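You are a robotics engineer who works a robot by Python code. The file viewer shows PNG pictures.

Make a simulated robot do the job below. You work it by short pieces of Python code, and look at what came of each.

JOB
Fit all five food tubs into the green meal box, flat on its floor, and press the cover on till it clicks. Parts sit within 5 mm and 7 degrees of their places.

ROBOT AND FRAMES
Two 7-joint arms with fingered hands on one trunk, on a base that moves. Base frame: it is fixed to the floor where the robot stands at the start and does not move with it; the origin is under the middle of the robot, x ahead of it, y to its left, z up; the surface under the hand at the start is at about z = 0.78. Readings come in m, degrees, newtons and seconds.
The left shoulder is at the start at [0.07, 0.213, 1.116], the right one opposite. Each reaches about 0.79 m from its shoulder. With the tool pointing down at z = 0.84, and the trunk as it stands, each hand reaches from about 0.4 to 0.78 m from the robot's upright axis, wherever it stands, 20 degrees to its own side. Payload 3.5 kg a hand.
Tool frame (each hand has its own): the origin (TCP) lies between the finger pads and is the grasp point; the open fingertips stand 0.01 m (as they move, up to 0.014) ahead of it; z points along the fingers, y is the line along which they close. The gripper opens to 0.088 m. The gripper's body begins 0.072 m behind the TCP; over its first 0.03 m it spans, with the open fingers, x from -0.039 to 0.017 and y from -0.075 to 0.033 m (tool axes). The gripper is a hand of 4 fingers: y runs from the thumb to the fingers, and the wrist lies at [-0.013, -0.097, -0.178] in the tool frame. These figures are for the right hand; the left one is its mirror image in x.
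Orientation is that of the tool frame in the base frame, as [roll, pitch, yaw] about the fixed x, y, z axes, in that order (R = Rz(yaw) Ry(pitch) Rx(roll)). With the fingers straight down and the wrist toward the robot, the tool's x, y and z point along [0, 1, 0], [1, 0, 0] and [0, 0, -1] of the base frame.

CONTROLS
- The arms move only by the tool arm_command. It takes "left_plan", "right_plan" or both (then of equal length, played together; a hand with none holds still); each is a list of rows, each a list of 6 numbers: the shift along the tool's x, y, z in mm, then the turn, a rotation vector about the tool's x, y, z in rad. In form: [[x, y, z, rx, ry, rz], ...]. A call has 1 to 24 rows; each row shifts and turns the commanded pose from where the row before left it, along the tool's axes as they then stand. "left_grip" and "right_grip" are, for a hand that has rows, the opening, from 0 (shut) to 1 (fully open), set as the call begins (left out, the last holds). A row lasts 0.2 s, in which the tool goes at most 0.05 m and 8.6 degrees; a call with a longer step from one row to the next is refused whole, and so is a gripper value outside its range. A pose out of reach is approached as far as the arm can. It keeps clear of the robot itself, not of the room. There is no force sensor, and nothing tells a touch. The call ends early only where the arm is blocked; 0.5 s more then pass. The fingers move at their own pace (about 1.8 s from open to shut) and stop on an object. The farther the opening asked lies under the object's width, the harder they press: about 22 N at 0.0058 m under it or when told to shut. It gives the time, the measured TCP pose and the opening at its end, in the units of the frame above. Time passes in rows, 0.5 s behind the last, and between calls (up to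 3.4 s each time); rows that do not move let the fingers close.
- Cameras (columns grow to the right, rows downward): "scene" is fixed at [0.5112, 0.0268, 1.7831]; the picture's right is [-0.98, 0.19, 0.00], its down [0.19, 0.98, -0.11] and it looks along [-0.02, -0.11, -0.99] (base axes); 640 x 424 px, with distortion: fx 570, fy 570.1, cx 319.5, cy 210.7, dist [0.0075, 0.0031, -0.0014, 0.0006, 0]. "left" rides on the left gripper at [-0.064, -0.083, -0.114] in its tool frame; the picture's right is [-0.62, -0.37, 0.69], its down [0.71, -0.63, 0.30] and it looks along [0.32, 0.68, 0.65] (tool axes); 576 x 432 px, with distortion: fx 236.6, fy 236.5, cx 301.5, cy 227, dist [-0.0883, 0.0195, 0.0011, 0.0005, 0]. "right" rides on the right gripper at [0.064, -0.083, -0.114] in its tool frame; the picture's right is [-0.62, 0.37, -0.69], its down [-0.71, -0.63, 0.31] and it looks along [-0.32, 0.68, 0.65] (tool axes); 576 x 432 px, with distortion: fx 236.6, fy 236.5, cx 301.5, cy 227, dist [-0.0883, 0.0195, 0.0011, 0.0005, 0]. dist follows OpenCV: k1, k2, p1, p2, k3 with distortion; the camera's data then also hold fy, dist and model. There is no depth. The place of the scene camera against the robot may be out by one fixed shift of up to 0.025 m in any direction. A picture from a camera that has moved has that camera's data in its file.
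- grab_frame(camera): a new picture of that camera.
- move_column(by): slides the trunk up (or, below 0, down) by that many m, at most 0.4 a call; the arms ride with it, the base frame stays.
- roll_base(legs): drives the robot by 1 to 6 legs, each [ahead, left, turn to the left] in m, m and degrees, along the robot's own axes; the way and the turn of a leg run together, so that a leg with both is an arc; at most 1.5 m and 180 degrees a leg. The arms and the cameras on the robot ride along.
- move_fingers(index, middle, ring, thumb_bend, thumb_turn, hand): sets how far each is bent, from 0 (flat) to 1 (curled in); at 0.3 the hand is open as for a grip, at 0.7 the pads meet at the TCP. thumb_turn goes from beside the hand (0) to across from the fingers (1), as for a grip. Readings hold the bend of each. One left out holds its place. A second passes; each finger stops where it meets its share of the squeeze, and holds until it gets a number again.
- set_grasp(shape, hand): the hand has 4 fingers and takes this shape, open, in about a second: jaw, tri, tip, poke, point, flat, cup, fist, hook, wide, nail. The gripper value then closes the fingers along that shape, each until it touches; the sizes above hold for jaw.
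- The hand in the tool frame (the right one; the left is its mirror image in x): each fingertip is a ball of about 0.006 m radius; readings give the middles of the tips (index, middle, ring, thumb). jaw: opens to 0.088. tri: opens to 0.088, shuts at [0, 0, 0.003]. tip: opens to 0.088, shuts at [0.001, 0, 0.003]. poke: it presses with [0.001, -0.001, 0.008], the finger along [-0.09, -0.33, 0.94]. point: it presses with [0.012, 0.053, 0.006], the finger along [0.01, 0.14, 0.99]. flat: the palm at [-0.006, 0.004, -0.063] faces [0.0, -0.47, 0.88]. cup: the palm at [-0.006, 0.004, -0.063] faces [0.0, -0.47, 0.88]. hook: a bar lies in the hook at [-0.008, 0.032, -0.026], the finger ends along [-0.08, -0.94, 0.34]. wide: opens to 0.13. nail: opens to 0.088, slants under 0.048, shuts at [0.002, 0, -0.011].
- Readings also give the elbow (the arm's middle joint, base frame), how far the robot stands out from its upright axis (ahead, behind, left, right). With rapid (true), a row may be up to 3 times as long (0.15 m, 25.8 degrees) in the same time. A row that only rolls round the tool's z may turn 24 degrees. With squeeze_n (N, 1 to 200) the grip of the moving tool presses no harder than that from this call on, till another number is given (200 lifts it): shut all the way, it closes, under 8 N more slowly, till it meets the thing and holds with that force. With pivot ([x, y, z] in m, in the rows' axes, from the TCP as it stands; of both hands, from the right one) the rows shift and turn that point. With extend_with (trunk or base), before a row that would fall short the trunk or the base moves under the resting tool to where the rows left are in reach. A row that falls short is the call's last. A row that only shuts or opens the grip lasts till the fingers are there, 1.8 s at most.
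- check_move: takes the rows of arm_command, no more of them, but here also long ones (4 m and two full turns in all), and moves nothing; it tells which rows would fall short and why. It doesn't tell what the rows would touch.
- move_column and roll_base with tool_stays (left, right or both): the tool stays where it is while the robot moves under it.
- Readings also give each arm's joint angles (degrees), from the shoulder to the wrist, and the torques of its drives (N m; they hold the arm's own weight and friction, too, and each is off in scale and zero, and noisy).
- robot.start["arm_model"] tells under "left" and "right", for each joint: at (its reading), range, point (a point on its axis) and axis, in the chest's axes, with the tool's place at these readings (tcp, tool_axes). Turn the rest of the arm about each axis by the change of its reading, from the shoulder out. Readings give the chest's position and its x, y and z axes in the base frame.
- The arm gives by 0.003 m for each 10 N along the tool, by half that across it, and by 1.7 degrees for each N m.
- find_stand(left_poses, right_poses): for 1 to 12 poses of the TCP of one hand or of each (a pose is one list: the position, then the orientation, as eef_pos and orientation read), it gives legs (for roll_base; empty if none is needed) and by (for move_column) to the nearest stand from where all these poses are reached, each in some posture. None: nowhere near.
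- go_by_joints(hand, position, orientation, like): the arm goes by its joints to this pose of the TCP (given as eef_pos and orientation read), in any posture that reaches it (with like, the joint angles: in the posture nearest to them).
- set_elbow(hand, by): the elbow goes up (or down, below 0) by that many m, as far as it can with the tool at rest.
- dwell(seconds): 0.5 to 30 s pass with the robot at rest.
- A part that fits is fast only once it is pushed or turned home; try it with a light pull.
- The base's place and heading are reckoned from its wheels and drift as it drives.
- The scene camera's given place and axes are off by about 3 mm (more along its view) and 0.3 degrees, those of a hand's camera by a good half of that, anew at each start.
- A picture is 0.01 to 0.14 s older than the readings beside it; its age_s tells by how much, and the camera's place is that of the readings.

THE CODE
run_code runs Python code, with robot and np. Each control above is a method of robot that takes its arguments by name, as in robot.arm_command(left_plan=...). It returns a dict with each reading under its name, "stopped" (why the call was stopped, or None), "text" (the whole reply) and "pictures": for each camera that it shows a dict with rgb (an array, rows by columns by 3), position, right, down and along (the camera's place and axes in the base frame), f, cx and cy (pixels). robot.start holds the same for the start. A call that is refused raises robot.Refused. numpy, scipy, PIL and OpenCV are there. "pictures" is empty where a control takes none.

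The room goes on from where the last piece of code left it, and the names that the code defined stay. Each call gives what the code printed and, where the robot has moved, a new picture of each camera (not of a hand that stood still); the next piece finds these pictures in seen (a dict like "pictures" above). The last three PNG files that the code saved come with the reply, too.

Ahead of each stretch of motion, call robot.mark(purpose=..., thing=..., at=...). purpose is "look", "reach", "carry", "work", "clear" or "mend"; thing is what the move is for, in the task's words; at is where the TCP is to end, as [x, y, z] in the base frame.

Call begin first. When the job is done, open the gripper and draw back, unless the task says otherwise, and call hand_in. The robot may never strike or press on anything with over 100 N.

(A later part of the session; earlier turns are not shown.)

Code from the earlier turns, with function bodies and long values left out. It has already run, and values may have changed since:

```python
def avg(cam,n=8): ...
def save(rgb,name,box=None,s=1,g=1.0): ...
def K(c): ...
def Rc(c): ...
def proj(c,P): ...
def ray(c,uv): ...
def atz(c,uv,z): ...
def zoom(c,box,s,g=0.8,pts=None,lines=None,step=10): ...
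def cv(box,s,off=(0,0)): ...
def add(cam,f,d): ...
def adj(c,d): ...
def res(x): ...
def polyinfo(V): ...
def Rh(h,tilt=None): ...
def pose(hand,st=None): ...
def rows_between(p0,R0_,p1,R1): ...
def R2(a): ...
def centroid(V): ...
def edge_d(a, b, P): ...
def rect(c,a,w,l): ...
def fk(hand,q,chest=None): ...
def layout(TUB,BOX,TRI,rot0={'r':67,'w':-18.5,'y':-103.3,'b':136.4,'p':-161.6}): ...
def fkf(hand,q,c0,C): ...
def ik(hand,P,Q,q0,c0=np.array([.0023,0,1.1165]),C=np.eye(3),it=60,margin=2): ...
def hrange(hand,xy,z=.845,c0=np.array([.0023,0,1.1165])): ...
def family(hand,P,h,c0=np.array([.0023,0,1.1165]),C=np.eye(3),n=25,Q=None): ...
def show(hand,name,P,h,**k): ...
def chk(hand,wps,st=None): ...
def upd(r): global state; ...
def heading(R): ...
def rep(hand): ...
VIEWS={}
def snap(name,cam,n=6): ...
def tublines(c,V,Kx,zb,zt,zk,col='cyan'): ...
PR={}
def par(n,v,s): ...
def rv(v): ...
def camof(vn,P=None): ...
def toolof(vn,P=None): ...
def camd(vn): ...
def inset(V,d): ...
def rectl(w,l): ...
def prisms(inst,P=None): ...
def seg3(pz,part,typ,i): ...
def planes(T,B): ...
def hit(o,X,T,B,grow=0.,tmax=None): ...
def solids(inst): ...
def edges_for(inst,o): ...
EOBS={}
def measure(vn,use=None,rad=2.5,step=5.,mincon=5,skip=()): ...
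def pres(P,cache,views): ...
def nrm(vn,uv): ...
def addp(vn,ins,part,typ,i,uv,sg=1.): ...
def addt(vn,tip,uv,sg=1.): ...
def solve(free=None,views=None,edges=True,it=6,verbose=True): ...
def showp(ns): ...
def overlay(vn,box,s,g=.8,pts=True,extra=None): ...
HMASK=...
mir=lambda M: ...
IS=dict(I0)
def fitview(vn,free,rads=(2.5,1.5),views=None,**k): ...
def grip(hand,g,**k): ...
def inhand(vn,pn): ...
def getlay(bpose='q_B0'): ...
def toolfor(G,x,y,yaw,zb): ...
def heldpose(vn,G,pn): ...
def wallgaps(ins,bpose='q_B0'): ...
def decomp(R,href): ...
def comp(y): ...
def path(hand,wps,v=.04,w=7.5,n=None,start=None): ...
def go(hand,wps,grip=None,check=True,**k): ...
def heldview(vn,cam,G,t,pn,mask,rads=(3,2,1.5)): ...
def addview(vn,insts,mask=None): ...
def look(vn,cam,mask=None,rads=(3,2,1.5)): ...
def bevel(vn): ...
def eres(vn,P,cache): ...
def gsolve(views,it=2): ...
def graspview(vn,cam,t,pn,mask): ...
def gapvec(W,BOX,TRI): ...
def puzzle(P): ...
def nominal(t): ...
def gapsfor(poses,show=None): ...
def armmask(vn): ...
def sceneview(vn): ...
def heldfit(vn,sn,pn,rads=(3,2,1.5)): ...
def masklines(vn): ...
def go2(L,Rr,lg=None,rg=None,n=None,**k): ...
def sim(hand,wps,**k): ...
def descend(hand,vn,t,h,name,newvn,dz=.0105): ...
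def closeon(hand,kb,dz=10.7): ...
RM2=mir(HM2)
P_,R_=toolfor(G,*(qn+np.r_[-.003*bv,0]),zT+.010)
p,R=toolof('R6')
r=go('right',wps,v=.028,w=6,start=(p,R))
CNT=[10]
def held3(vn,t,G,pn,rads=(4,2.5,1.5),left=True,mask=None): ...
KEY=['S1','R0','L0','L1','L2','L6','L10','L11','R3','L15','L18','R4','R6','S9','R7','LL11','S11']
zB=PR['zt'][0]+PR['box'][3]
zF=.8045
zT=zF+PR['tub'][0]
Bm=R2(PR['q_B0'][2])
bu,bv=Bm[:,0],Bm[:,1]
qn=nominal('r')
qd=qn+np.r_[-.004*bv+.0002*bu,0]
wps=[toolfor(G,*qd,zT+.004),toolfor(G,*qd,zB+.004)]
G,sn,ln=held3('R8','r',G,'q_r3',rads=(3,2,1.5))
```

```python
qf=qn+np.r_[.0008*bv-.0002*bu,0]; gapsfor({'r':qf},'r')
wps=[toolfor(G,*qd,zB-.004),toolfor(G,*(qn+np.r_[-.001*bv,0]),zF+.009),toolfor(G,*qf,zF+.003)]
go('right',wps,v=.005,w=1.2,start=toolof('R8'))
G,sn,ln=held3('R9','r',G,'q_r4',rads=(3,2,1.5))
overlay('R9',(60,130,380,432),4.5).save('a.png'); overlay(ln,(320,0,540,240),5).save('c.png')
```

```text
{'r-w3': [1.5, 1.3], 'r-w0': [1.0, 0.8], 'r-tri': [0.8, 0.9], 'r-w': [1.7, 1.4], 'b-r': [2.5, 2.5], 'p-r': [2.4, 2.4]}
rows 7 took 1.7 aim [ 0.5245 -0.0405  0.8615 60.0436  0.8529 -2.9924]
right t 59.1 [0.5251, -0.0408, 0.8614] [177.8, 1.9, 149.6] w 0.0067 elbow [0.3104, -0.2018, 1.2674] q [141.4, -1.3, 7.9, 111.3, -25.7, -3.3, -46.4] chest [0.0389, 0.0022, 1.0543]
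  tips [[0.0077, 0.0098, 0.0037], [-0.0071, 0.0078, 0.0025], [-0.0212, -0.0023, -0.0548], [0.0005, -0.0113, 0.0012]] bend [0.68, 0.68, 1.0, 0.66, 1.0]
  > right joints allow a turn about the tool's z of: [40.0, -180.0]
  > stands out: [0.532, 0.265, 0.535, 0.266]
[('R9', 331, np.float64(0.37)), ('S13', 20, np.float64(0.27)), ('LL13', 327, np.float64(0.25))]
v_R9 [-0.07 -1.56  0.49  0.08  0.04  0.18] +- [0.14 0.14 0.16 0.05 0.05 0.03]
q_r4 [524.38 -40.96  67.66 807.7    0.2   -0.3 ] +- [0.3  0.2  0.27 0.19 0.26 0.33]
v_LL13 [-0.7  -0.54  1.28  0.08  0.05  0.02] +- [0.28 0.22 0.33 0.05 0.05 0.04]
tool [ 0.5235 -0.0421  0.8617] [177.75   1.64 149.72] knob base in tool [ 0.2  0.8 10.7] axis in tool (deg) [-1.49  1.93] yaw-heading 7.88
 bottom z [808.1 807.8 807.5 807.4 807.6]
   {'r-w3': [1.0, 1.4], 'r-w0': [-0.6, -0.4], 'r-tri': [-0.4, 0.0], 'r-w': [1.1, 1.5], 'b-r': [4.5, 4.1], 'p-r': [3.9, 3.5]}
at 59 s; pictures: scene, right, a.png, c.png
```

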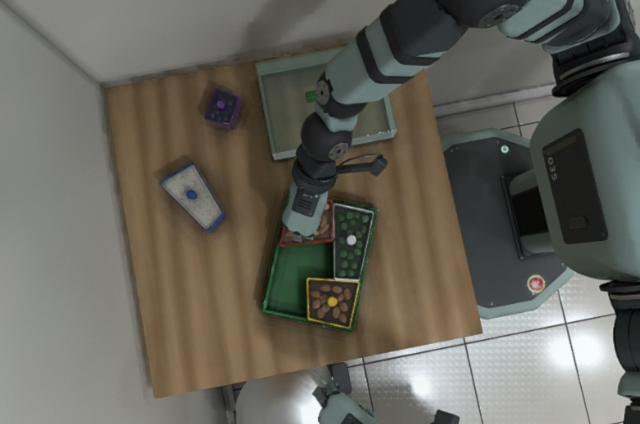

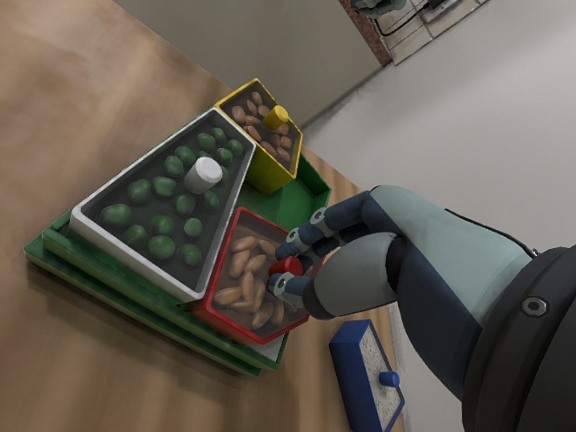

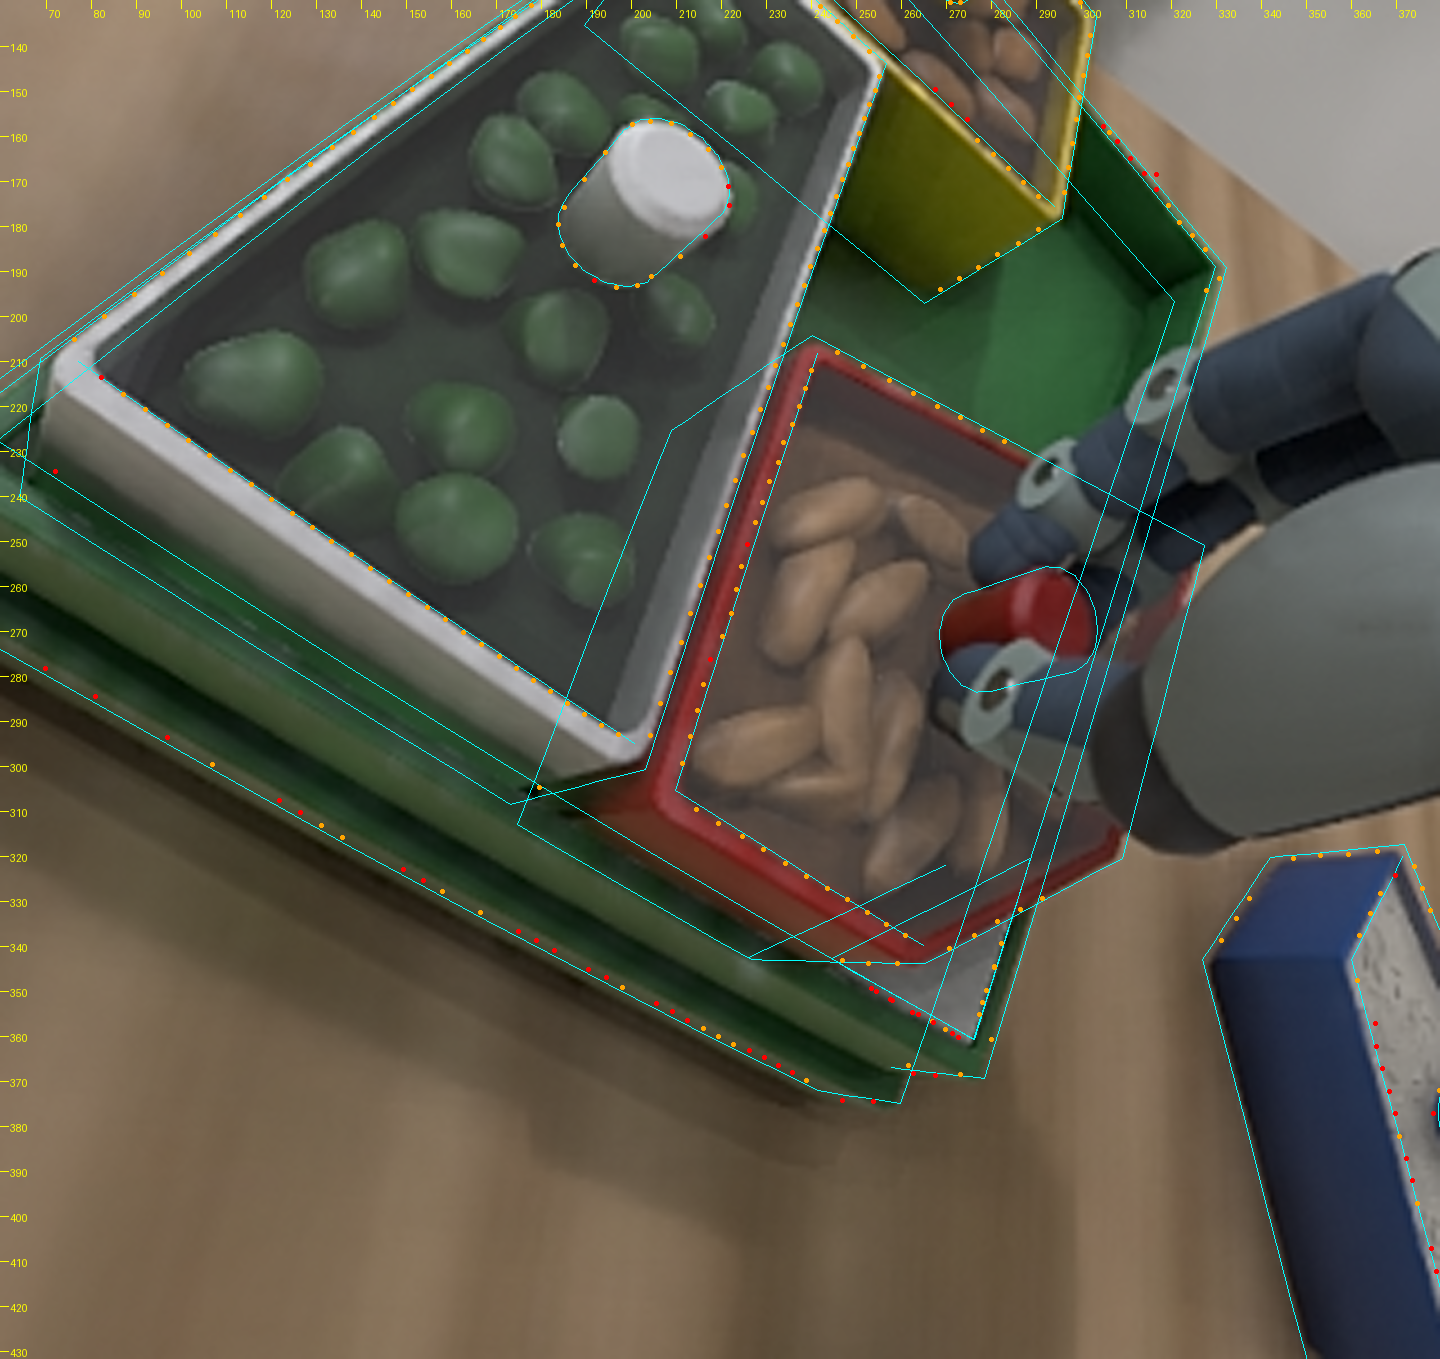

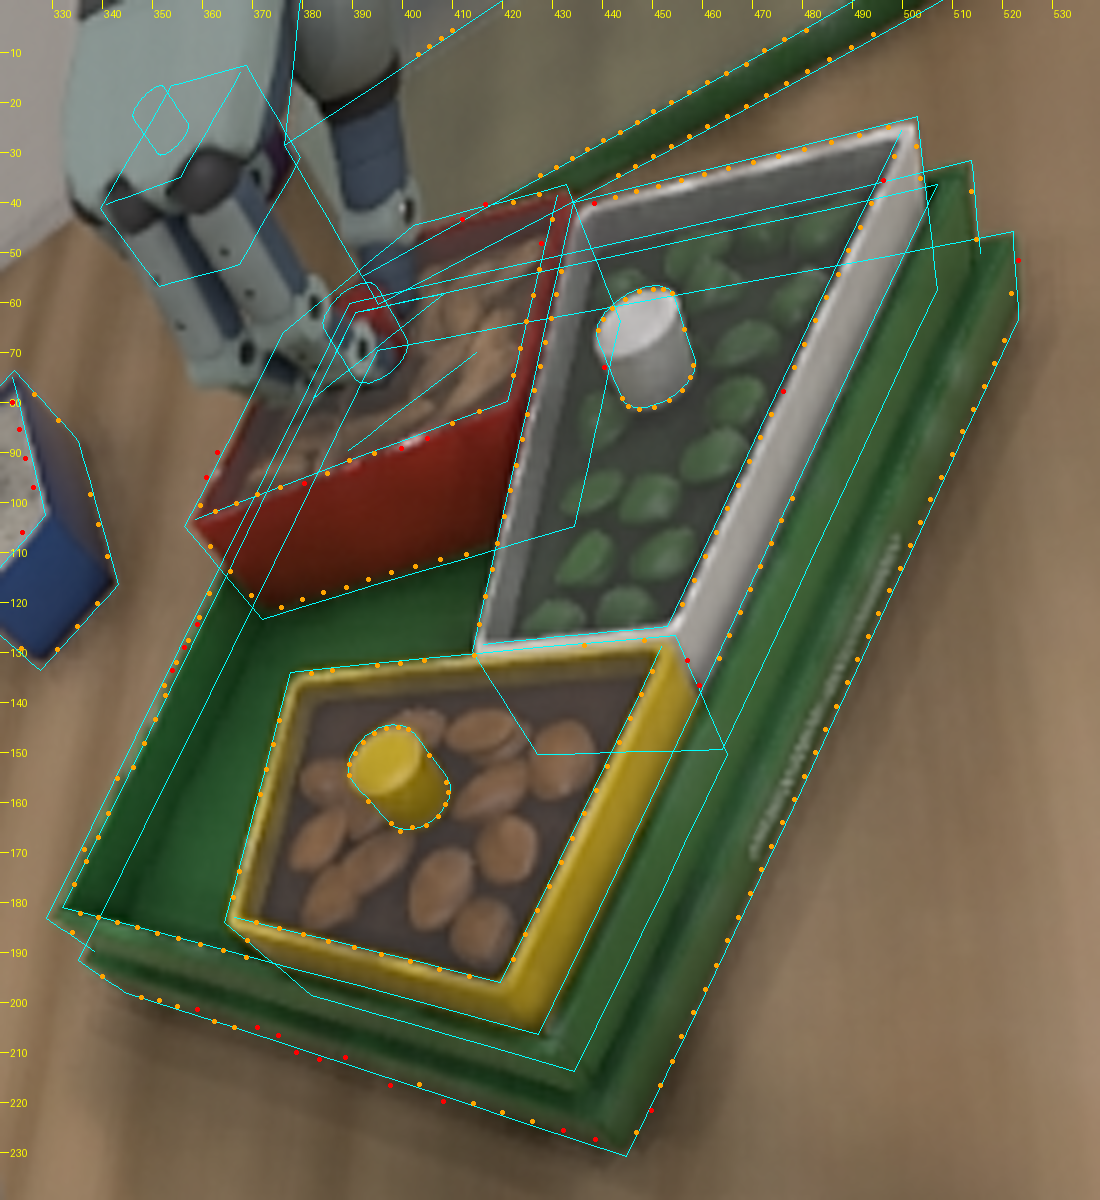

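```python
q=PR['q_r4']; wp=toolfor(G,*(q[:2]-.0003*bv),67.9,zF-.0006)
robot.mark(purpose='carry',thing='red food tub',at=list(wp[0]))
go('right',[wp],n=2,start=toolof('R9'))
robot.mark(purpose='clear',thing='red food tub',at=list(wp[0]))
grip('right',.36)
def released(vn,t,q):
    pn='q_%s_in'%t; par(pn,[q[0],q[1],q[2],zF,0,0],[.01,.01,10,.003,2,2]); IS[t]=(t,pn)
    CNT[0]+=1; sn='S%d'%CNT[0]; ln='LL%d'%CNT[0]
    snap(vn,'right'); addview(vn,IS.values(),mir(HMASK)); sceneview(sn); snap(ln,'left'); addview(ln,IS.values(),HMASK); VIEWS[ln]['mask']=HMASK+armmask(ln)
    fr=['v_'+vn,'v_'+ln,pn]
    for rad in(3,2,1.5):
        measure(vn,rad=rad); measure(sn,rad=1.6,use=[t]); measure(ln,rad=min(rad,2.5)); solve(free=fr,views=[vn,sn,ln],it=2,verbose=False)
    showp(fr); gapsfor({},t); return sn,ln
sn,ln=released('R10','r',q)
overlay('R10',(60,130,380,432),4.5).save('a.png')
p,R=toolof('R10'); kb_=PR['q_b0'][:2]
for hb in(-45,-35):
    wps=[([p[0],p[1],p[2]+.028],R),([.57,-.06,.91],38),([.66,-.105,.90],-20),([*kb_,.868],hb)]
    print(hb); rows=sim('right',wps,v=.025,w=8,start=(p,R))
    print(chk('right',wps+[([*kb_,.833],hb),([*kb_,.915],hb),([.64,-.03,.925],hb+68),([.575,.052,.915],hb+136.3),([.575,.052,.857],hb+136.3)]))
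```

```text
rows 2 took 0.7 aim [ 0.5239 -0.0417  0.8579 59.9946  0.9298 -2.2512]
right t 59.8 [0.5258, -0.0398, 0.8568] [177.9, 1.7, 150.2] w 0.0068 elbow [0.3156, -0.2036, 1.2636] q [140.6, -1.3, 7.9, 110.7, -25.9, -3.3, -47.0] chest [0.0389, 0.0022, 1.0543]
  tips [[0.0077, 0.0098, 0.0037], [-0.0079, 0.0078, 0.0028], [-0.0212, -0.0023, -0.0548], [0.0007, -0.0107, 0.0016]] bend [0.68, 0.68, 1.0, 0.66, 1.0]
  > right joints allow a turn about the tool's z of: [40.0, -180.0]
  > stands out: [0.533, 0.265, 0.535, 0.266]
right t 61.3 [0.5255, -0.0396, 0.8564] [177.9, 1.7, 150.2] w 0.0312 elbow [0.3178, -0.2005, 1.2653] q [140.5, -1.4, 7.9, 110.7, -25.9, -3.3, -46.9] chest [0.0387, 0.0023, 1.0543]
  tips [[0.0075, 0.0224, 0.0022], [-0.008, 0.0214, 0.0035], [-0.0208, -0.0061, -0.0469], [0.0008, -0.0231, 0.0028]] bend [0.55, 0.55, 0.95, 0.56, 1.0]
v_R10 [ 0.71 -1.34  0.15  0.16  0.12  0.11] +- [0.15 0.14 0.17 0.05 0.05 0.04]
v_LL14 [-0.44 -0.21  1.26 -0.01  0.1   0.04] +- [0.27 0.22 0.33 0.05 0.05 0.04]
q_r_in [525.   -40.91  67.91 804.03  -0.32  -0.12] +- [0.36 0.26 0.28 0.21 0.29 0.4 ]
   {'r-w3': [0.6, 0.8], 'r-w0': [-0.2, -0.2], 'r-tri': [-0.6, -0.3], 'r-w': [1.8, 1.9], 'b-r': [4.1, 3.9], 'p-r': [3.8, 3.5]}
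-45
[ 0.524 -0.041  0.87  60.234] True [142.  -1.   8. 110. -26.  -6. -46.] [ 0.31 -0.2   1.27] [ 0.45 -0.17  1.1 ]
[ 0.528 -0.043  0.894 58.393] True [145.  -0.   8. 110. -25.  -8. -43.] [ 0.3  -0.2   1.28] [ 0.45 -0.17  1.12]
[ 0.545 -0.05   0.904 50.517] True [146.  -1.   8. 108. -22.  -9. -35.] [ 0.29 -0.2   1.28] [ 0.45 -0.17  1.13]
[ 0.561 -0.056  0.909 42.602] True [146.  -2.   9. 106. -18.  -9. -27.] [ 0.29 -0.19  1.28] [ 0.46 -0.16  1.14]
[ 0.576 -0.063  0.91  34.645] True [146.  -4.   9. 104. -13.  -8. -20.] [ 0.29 -0.19  1.28] [ 0.46 -0.15  1.14]
[ 0.589 -0.069  0.91  26.68 ] True [146.  -5.   9. 103.  -9.  -7. -12.] [ 0.29 -0.18  1.28] [ 0.46 -0.14  1.14]
[ 0.601 -0.075  0.909 18.716] True [145.  -7.  10. 101.  -4.  -7.  -5.] [ 0.3  -0.17  1.28] [ 0.47 -0.13  1.14]
[ 0.613 -0.081  0.908 10.751] True [144.  -9.  10.  99.   1.  -8.   3.] [ 0.3  -0.16  1.27] [ 0.47 -0.12  1.14]
[ 0.624 -0.088  0.906  2.787] True [143. -11.  11.  96.   6.  -9.  10.] [ 0.3  -0.15  1.27] [ 0.48 -0.11  1.13]
[ 0.636 -0.094  0.904 -5.178] True [141. -12.  11.  93.  11. -12.  17.] [ 0.31 -0.14  1.26] [ 0.48 -0.1   1.13]
[  0.648  -0.1     0.902 -13.142] True [138. -14.  11.  88.  16. -16.  23.] [ 0.32 -0.13  1.25] [ 0.5  -0.08  1.12]
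[  0.662  -0.106   0.9   -21.107] True [135. -16.  10.  82.  20. -20.  28.] [ 0.33 -0.12  1.23] [ 0.51 -0.07  1.12]
[  0.677  -0.112   0.893 -29.071] True [130. -18.   9.  75.  25. -26.  33.] [ 0.34 -0.12  1.21] [ 0.53 -0.06  1.11]
[  0.692  -0.118   0.881 -37.036] True [124. -19.   6.  65.  30. -32.  36.] [ 0.35 -0.11  1.19] [ 0.54 -0.05  1.09]
[  0.704  -0.122   0.872 -42.611] True [118. -21.   3.  57.  33. -37.  38.] [ 0.36 -0.1   1.16] [ 0.56 -0.04  1.07]
[  0.708  -0.124   0.868 -45.   ] True [115. -21.   1.  52.  34. -40.  39.] [ 0.37 -0.1   1.15] [ 0.57 -0.04  1.07]
every row is in reach
-35
[ 0.524 -0.041  0.87  60.234] True [142.  -1.   8. 110. -26.  -5. -46.] [ 0.31 -0.2   1.27] [ 0.45 -0.17  1.1 ]
[ 0.527 -0.043  0.893 58.891] True [145.  -0.   8. 110. -26.  -8. -43.] [ 0.3  -0.2   1.28] [ 0.45 -0.17  1.12]
[ 0.543 -0.049  0.903 51.389] True [146.  -1.   8. 108. -22.  -9. -36.] [ 0.29 -0.2   1.28] [ 0.45 -0.17  1.13]
[ 0.559 -0.055  0.908 43.83 ] True [146.  -2.   9. 106. -18.  -9. -28.] [ 0.29 -0.19  1.28] [ 0.46 -0.16  1.14]
[ 0.573 -0.061  0.91  36.229] True [146.  -3.   9. 104. -14.  -8. -21.] [ 0.29 -0.19  1.28] [ 0.46 -0.16  1.14]
[ 0.585 -0.067  0.91  28.616] True [146.  -5.   9. 103. -10.  -7. -14.] [ 0.29 -0.18  1.28] [ 0.46 -0.15  1.14]
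[ 0.596 -0.073  0.909 21.004] True [146.  -6.  10. 102.  -5.  -7.  -7.] [ 0.29 -0.17  1.28] [ 0.46 -0.14  1.14]
[ 0.606 -0.078  0.908 13.391] True [145.  -8.  10. 100.  -1.  -7.   0.] [ 0.3  -0.16  1.28] [ 0.47 -0.12  1.14]
[ 0.617 -0.083  0.907  5.779] True [144. -10.  11.  98.   4.  -8.   8.] [ 0.3  -0.15  1.27] [ 0.47 -0.11  1.13]
[ 0.627 -0.089  0.906 -1.834] True [142. -12.  11.  95.   9. -10.  14.] [ 0.3  -0.14  1.27] [ 0.48 -0.1   1.13]
[ 0.639 -0.095  0.904 -9.446] True [140. -14.  11.  91.  13. -13.  20.] [ 0.31 -0.14  1.26] [ 0.49 -0.09  1.13]
[  0.653  -0.102   0.901 -17.059] True [137. -15.  11.  86.  18. -18.  26.] [ 0.32 -0.13  1.24] [ 0.5  -0.08  1.12]
[  0.672  -0.11    0.895 -24.509] True [132. -17.   9.  78.  22. -23.  30.] [ 0.33 -0.12  1.22] [ 0.52 -0.07  1.11]
[  0.69   -0.117   0.882 -30.155] True [126. -18.   7.  70.  25. -27.  32.] [ 0.35 -0.12  1.2 ] [ 0.54 -0.06  1.09]
[  0.703  -0.122   0.872 -33.568] True [122. -18.   5.  63.  27. -30.  33.] [ 0.36 -0.12  1.18] [ 0.55 -0.06  1.08]
[  0.708  -0.124   0.868 -35.   ] True [120. -18.   4.  60.  28. -32.  34.] [ 0.36 -0.11  1.17] [ 0.56 -0.06  1.07]
every row is in reach
at 61 s; pictures: scene, right, a.png
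```

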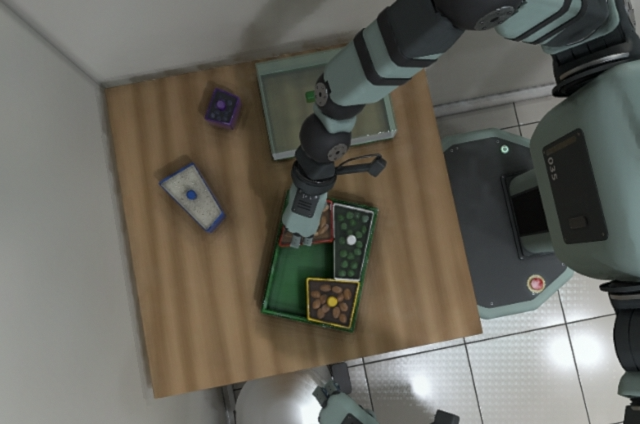

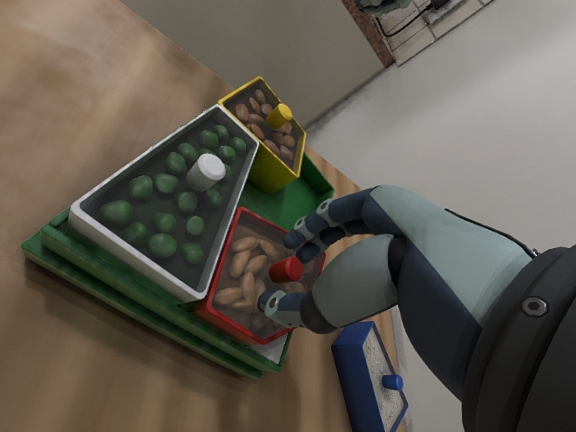

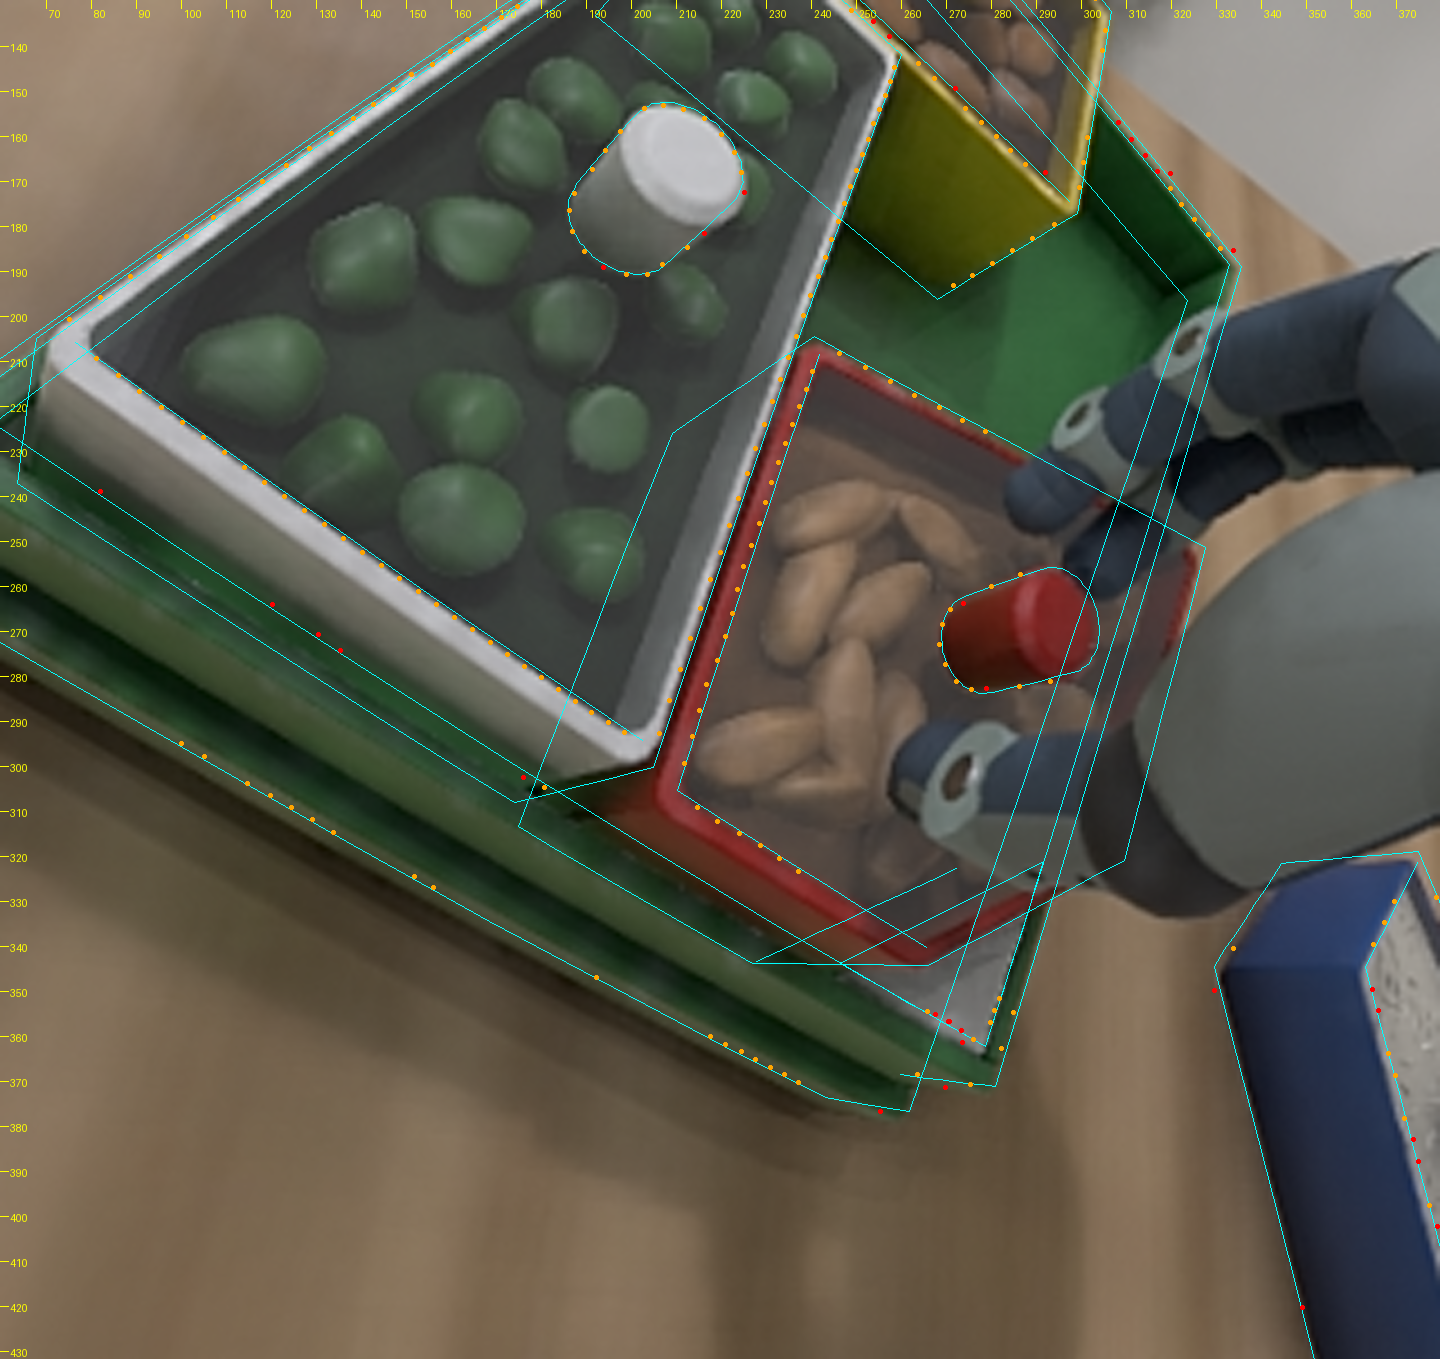

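```python
hb=-36
wps=[([p[0],p[1],p[2]+.028],R),([.57,-.06,.91],38),([.66,-.105,.90],-20),([*kb_,.868],hb)]
robot.mark(purpose='reach',thing='blue food tub',at=[*kb_,.868])
r=go('right',wps,v=.025,w=8,start=(p,R))
look('R11','right',rads=(4,2.5,1.5)); sceneview('S20'); measure('S20',rad=1.6)
snap('L20','left'); addview('L20',IS.values(),HMASK); VIEWS['L20']['mask']=HMASK+armmask('L20'); fitview('L20',['v_L20'])
overlay('R11',(120,120,400,432),4.5).save('a.png'); overlay('S20',(250,180,390,340),8).save('b.png')
```

```text
rows 16 took 3.8 aim [  0.7084  -0.1241   0.868  -36.       0.       0.    ]
right t 65.1 [0.7094, -0.1232, 0.8683] [179.8, 0.2, 54.1] w 0.0314 elbow [0.3644, -0.1217, 1.1674] q [119.3, -17.2, 9.3, 58.8, 35.3, -30.4, 29.3] chest [0.0391, 0.0026, 1.0539]
  tips [[0.0075, 0.0224, 0.0022], [-0.008, 0.0214, 0.0035], [-0.0202, -0.006, -0.0456], [0.0008, -0.0231, 0.0028]] bend [0.55, 0.55, 0.95, 0.56, 1.0]
  > right joints allow a turn about the tool's z of: [10.0, -110.0]
  > stands out: [0.717, 0.265, 0.536, 0.278]
R11 135 0.31
v_R11 [-0.19 -0.28  0.57  0.01 -0.04 -0.18] +- [0.28 0.23 0.33 0.08 0.09 0.03]
L20 369 0.22
v_L20 [-0.35 -0.08  1.22 -0.03  0.09  0.  ] +- [0.26 0.21 0.31 0.04 0.05 0.04]
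at 65 s; pictures: scene, right, a.png, b.png
```

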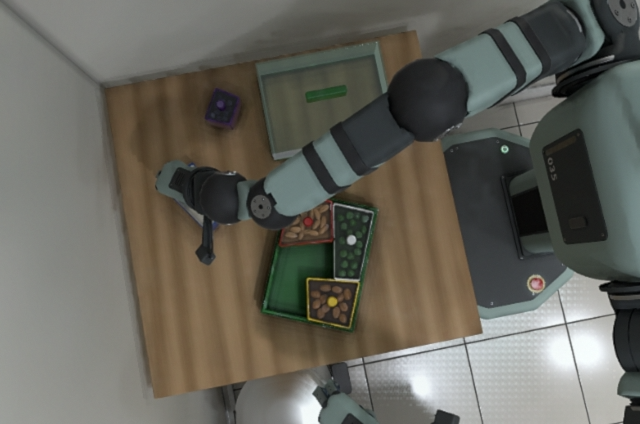

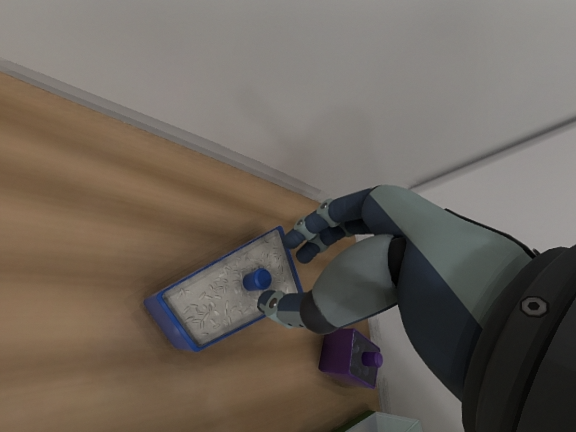

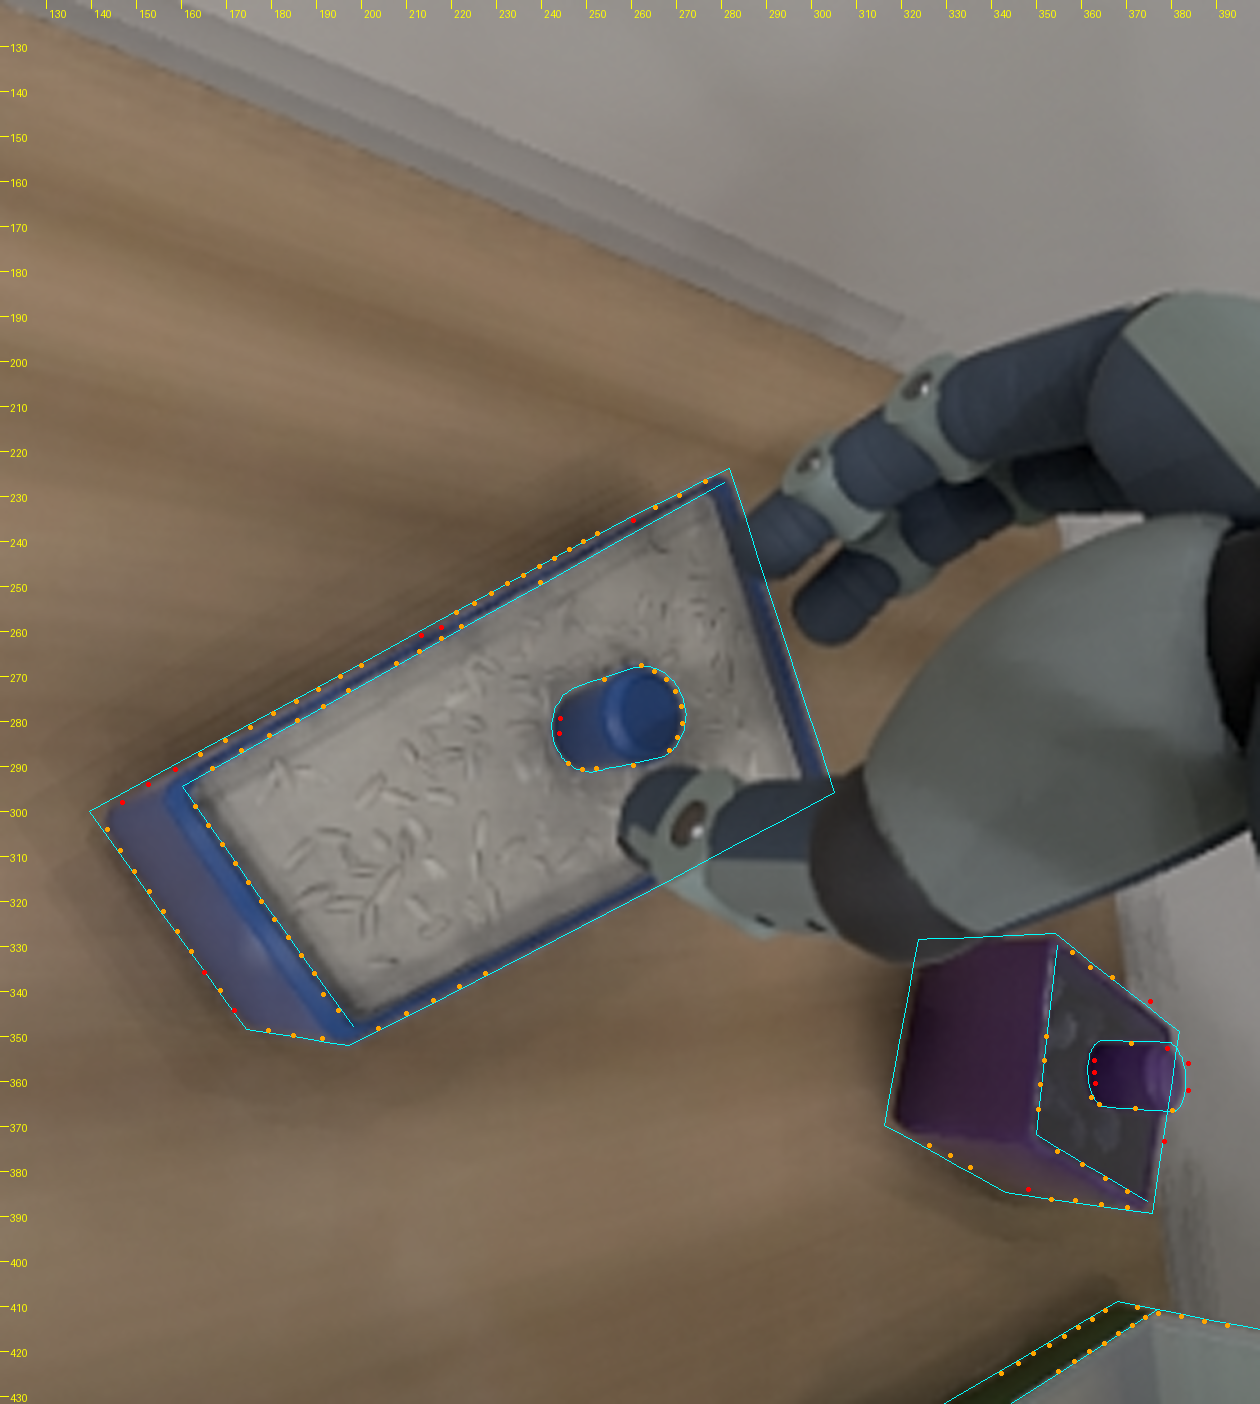

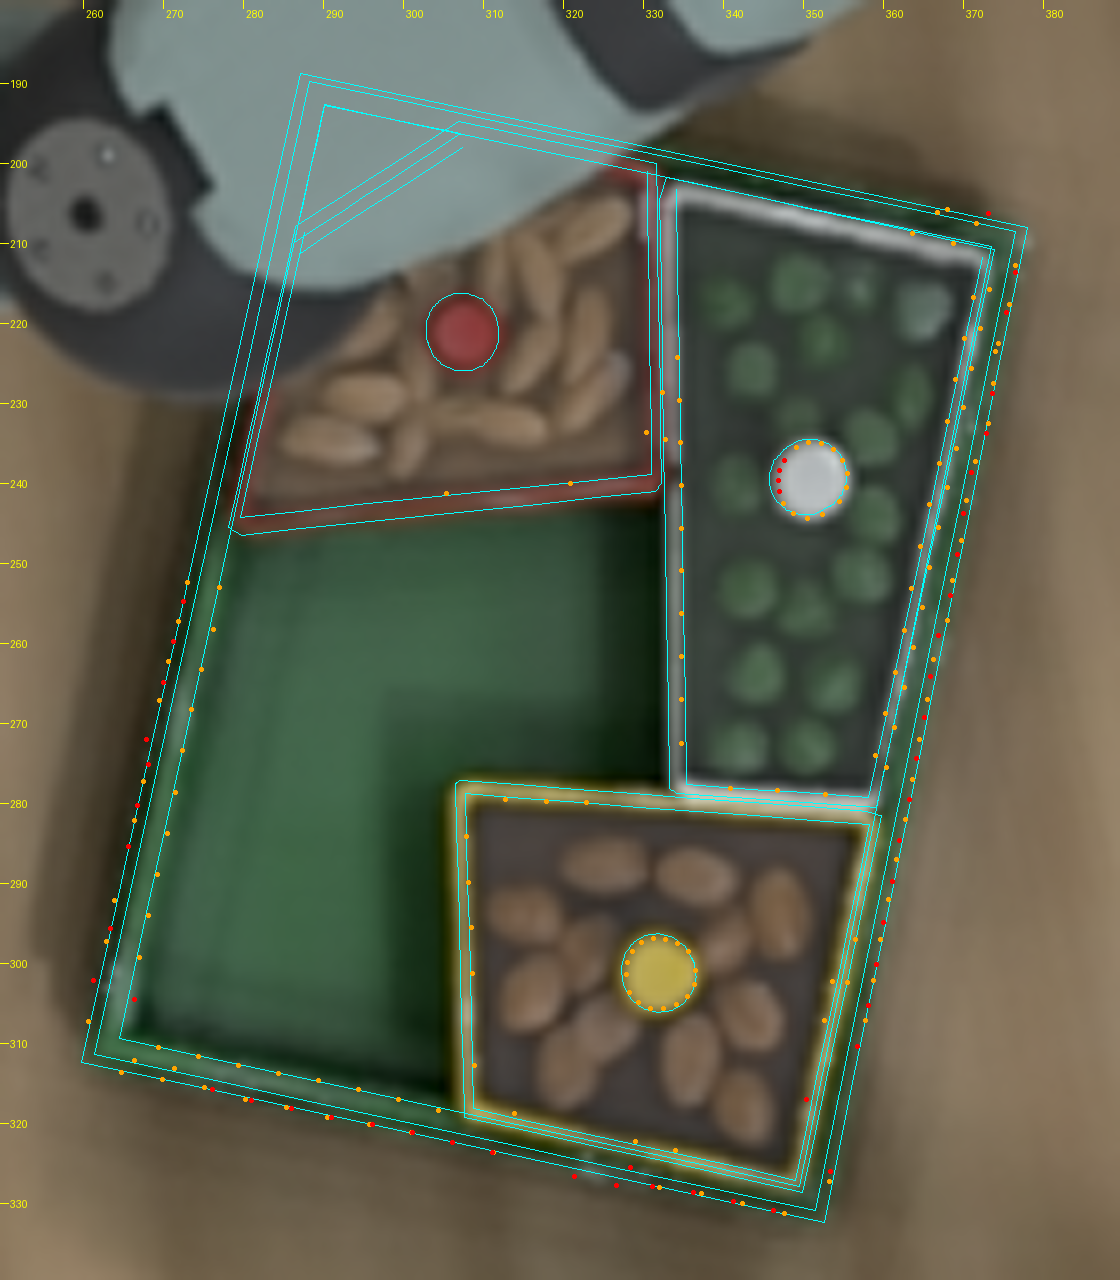

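```python
kb=descend('right','R11','b',hb,'blue food tub','R12')
overlay('R12',(140,150,400,400),5).save('a.png')
if np.abs(kb[:2]).max()<4 and abs(kb[2]-10.7)<3:
    closeon('right',kb)
    G=graspview('R13','right','b','q_b1',RM2)
    overlay('R13',(140,150,400,400),5).save('b.png')
```

```text
[ 0.7084342  -0.12255463  0.86832306] [np.float64(0.7081606464095819), np.float64(-0.12395080731837027), np.float64(0.8340092843764024)]
rows 6 took 1.4 aim [  0.7082  -0.124    0.834  -36.       0.       0.    ]
right t 66.5 [0.7094, -0.1229, 0.8339] [179.8, 0.2, 54.1] w 0.0314 elbow [0.3738, -0.121, 1.1475] q [115.3, -17.1, 8.8, 58.2, 35.0, -27.3, 30.5] chest [0.0393, 0.0026, 1.0539]
  tips [[0.0075, 0.0224, 0.0022], [-0.008, 0.0214, 0.0035], [-0.0202, -0.006, -0.0456], [0.0008, -0.0231, 0.0028]] bend [0.55, 0.55, 0.95, 0.56, 1.0]
  > right joints allow a turn about the tool's z of: [10.0, -100.0]
  > stands out: [0.717, 0.265, 0.536, 0.278]
R12 95 0.34
v_R12 [ 0.69  0.14  0.05 -0.08 -0.13 -0.12] +- [0.26 0.2  0.38 0.09 0.1  0.05]
[ 0.70883945 -0.12360474  0.83540811] knob base in tool [-0.6 -0.1 11.9]
right t 68.3 [0.7081, -0.1239, 0.8334] [179.7, 0.3, 54.2] w 0.0082 elbow [0.3738, -0.121, 1.1475] q [115.2, -17.1, 9.0, 58.6, 35.0, -26.8, 30.7] chest [0.0391, 0.0013, 1.0538]
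  tips [[0.0066, 0.0089, 0.0029], [-0.0065, 0.0074, 0.0034], [-0.0201, -0.0059, -0.0494], [-0.0001, -0.0106, 0.0019]] bend [0.67, 0.68, 0.98, 0.65, 1.0]
R13 109 0.21
v_R13 [-0.19  0.98  0.09  0.05  0.05 -0.05] +- [0.5  0.63 0.5  0.1  0.11 0.11]
q_b1 [ 707.12 -123.46   -1.19  779.57    0.03    1.09] +- [0.41 0.66 0.19 0.48 0.35 0.37]
tool [ 0.7072 -0.1239  0.8329] [179.81   0.24  54.14] knob base in tool [0.8 0.3 9.9] axis in tool (deg) [0.37 1.09] yaw-heading 34.68
at 68 s; pictures: scene, right, a.png, b.png
```

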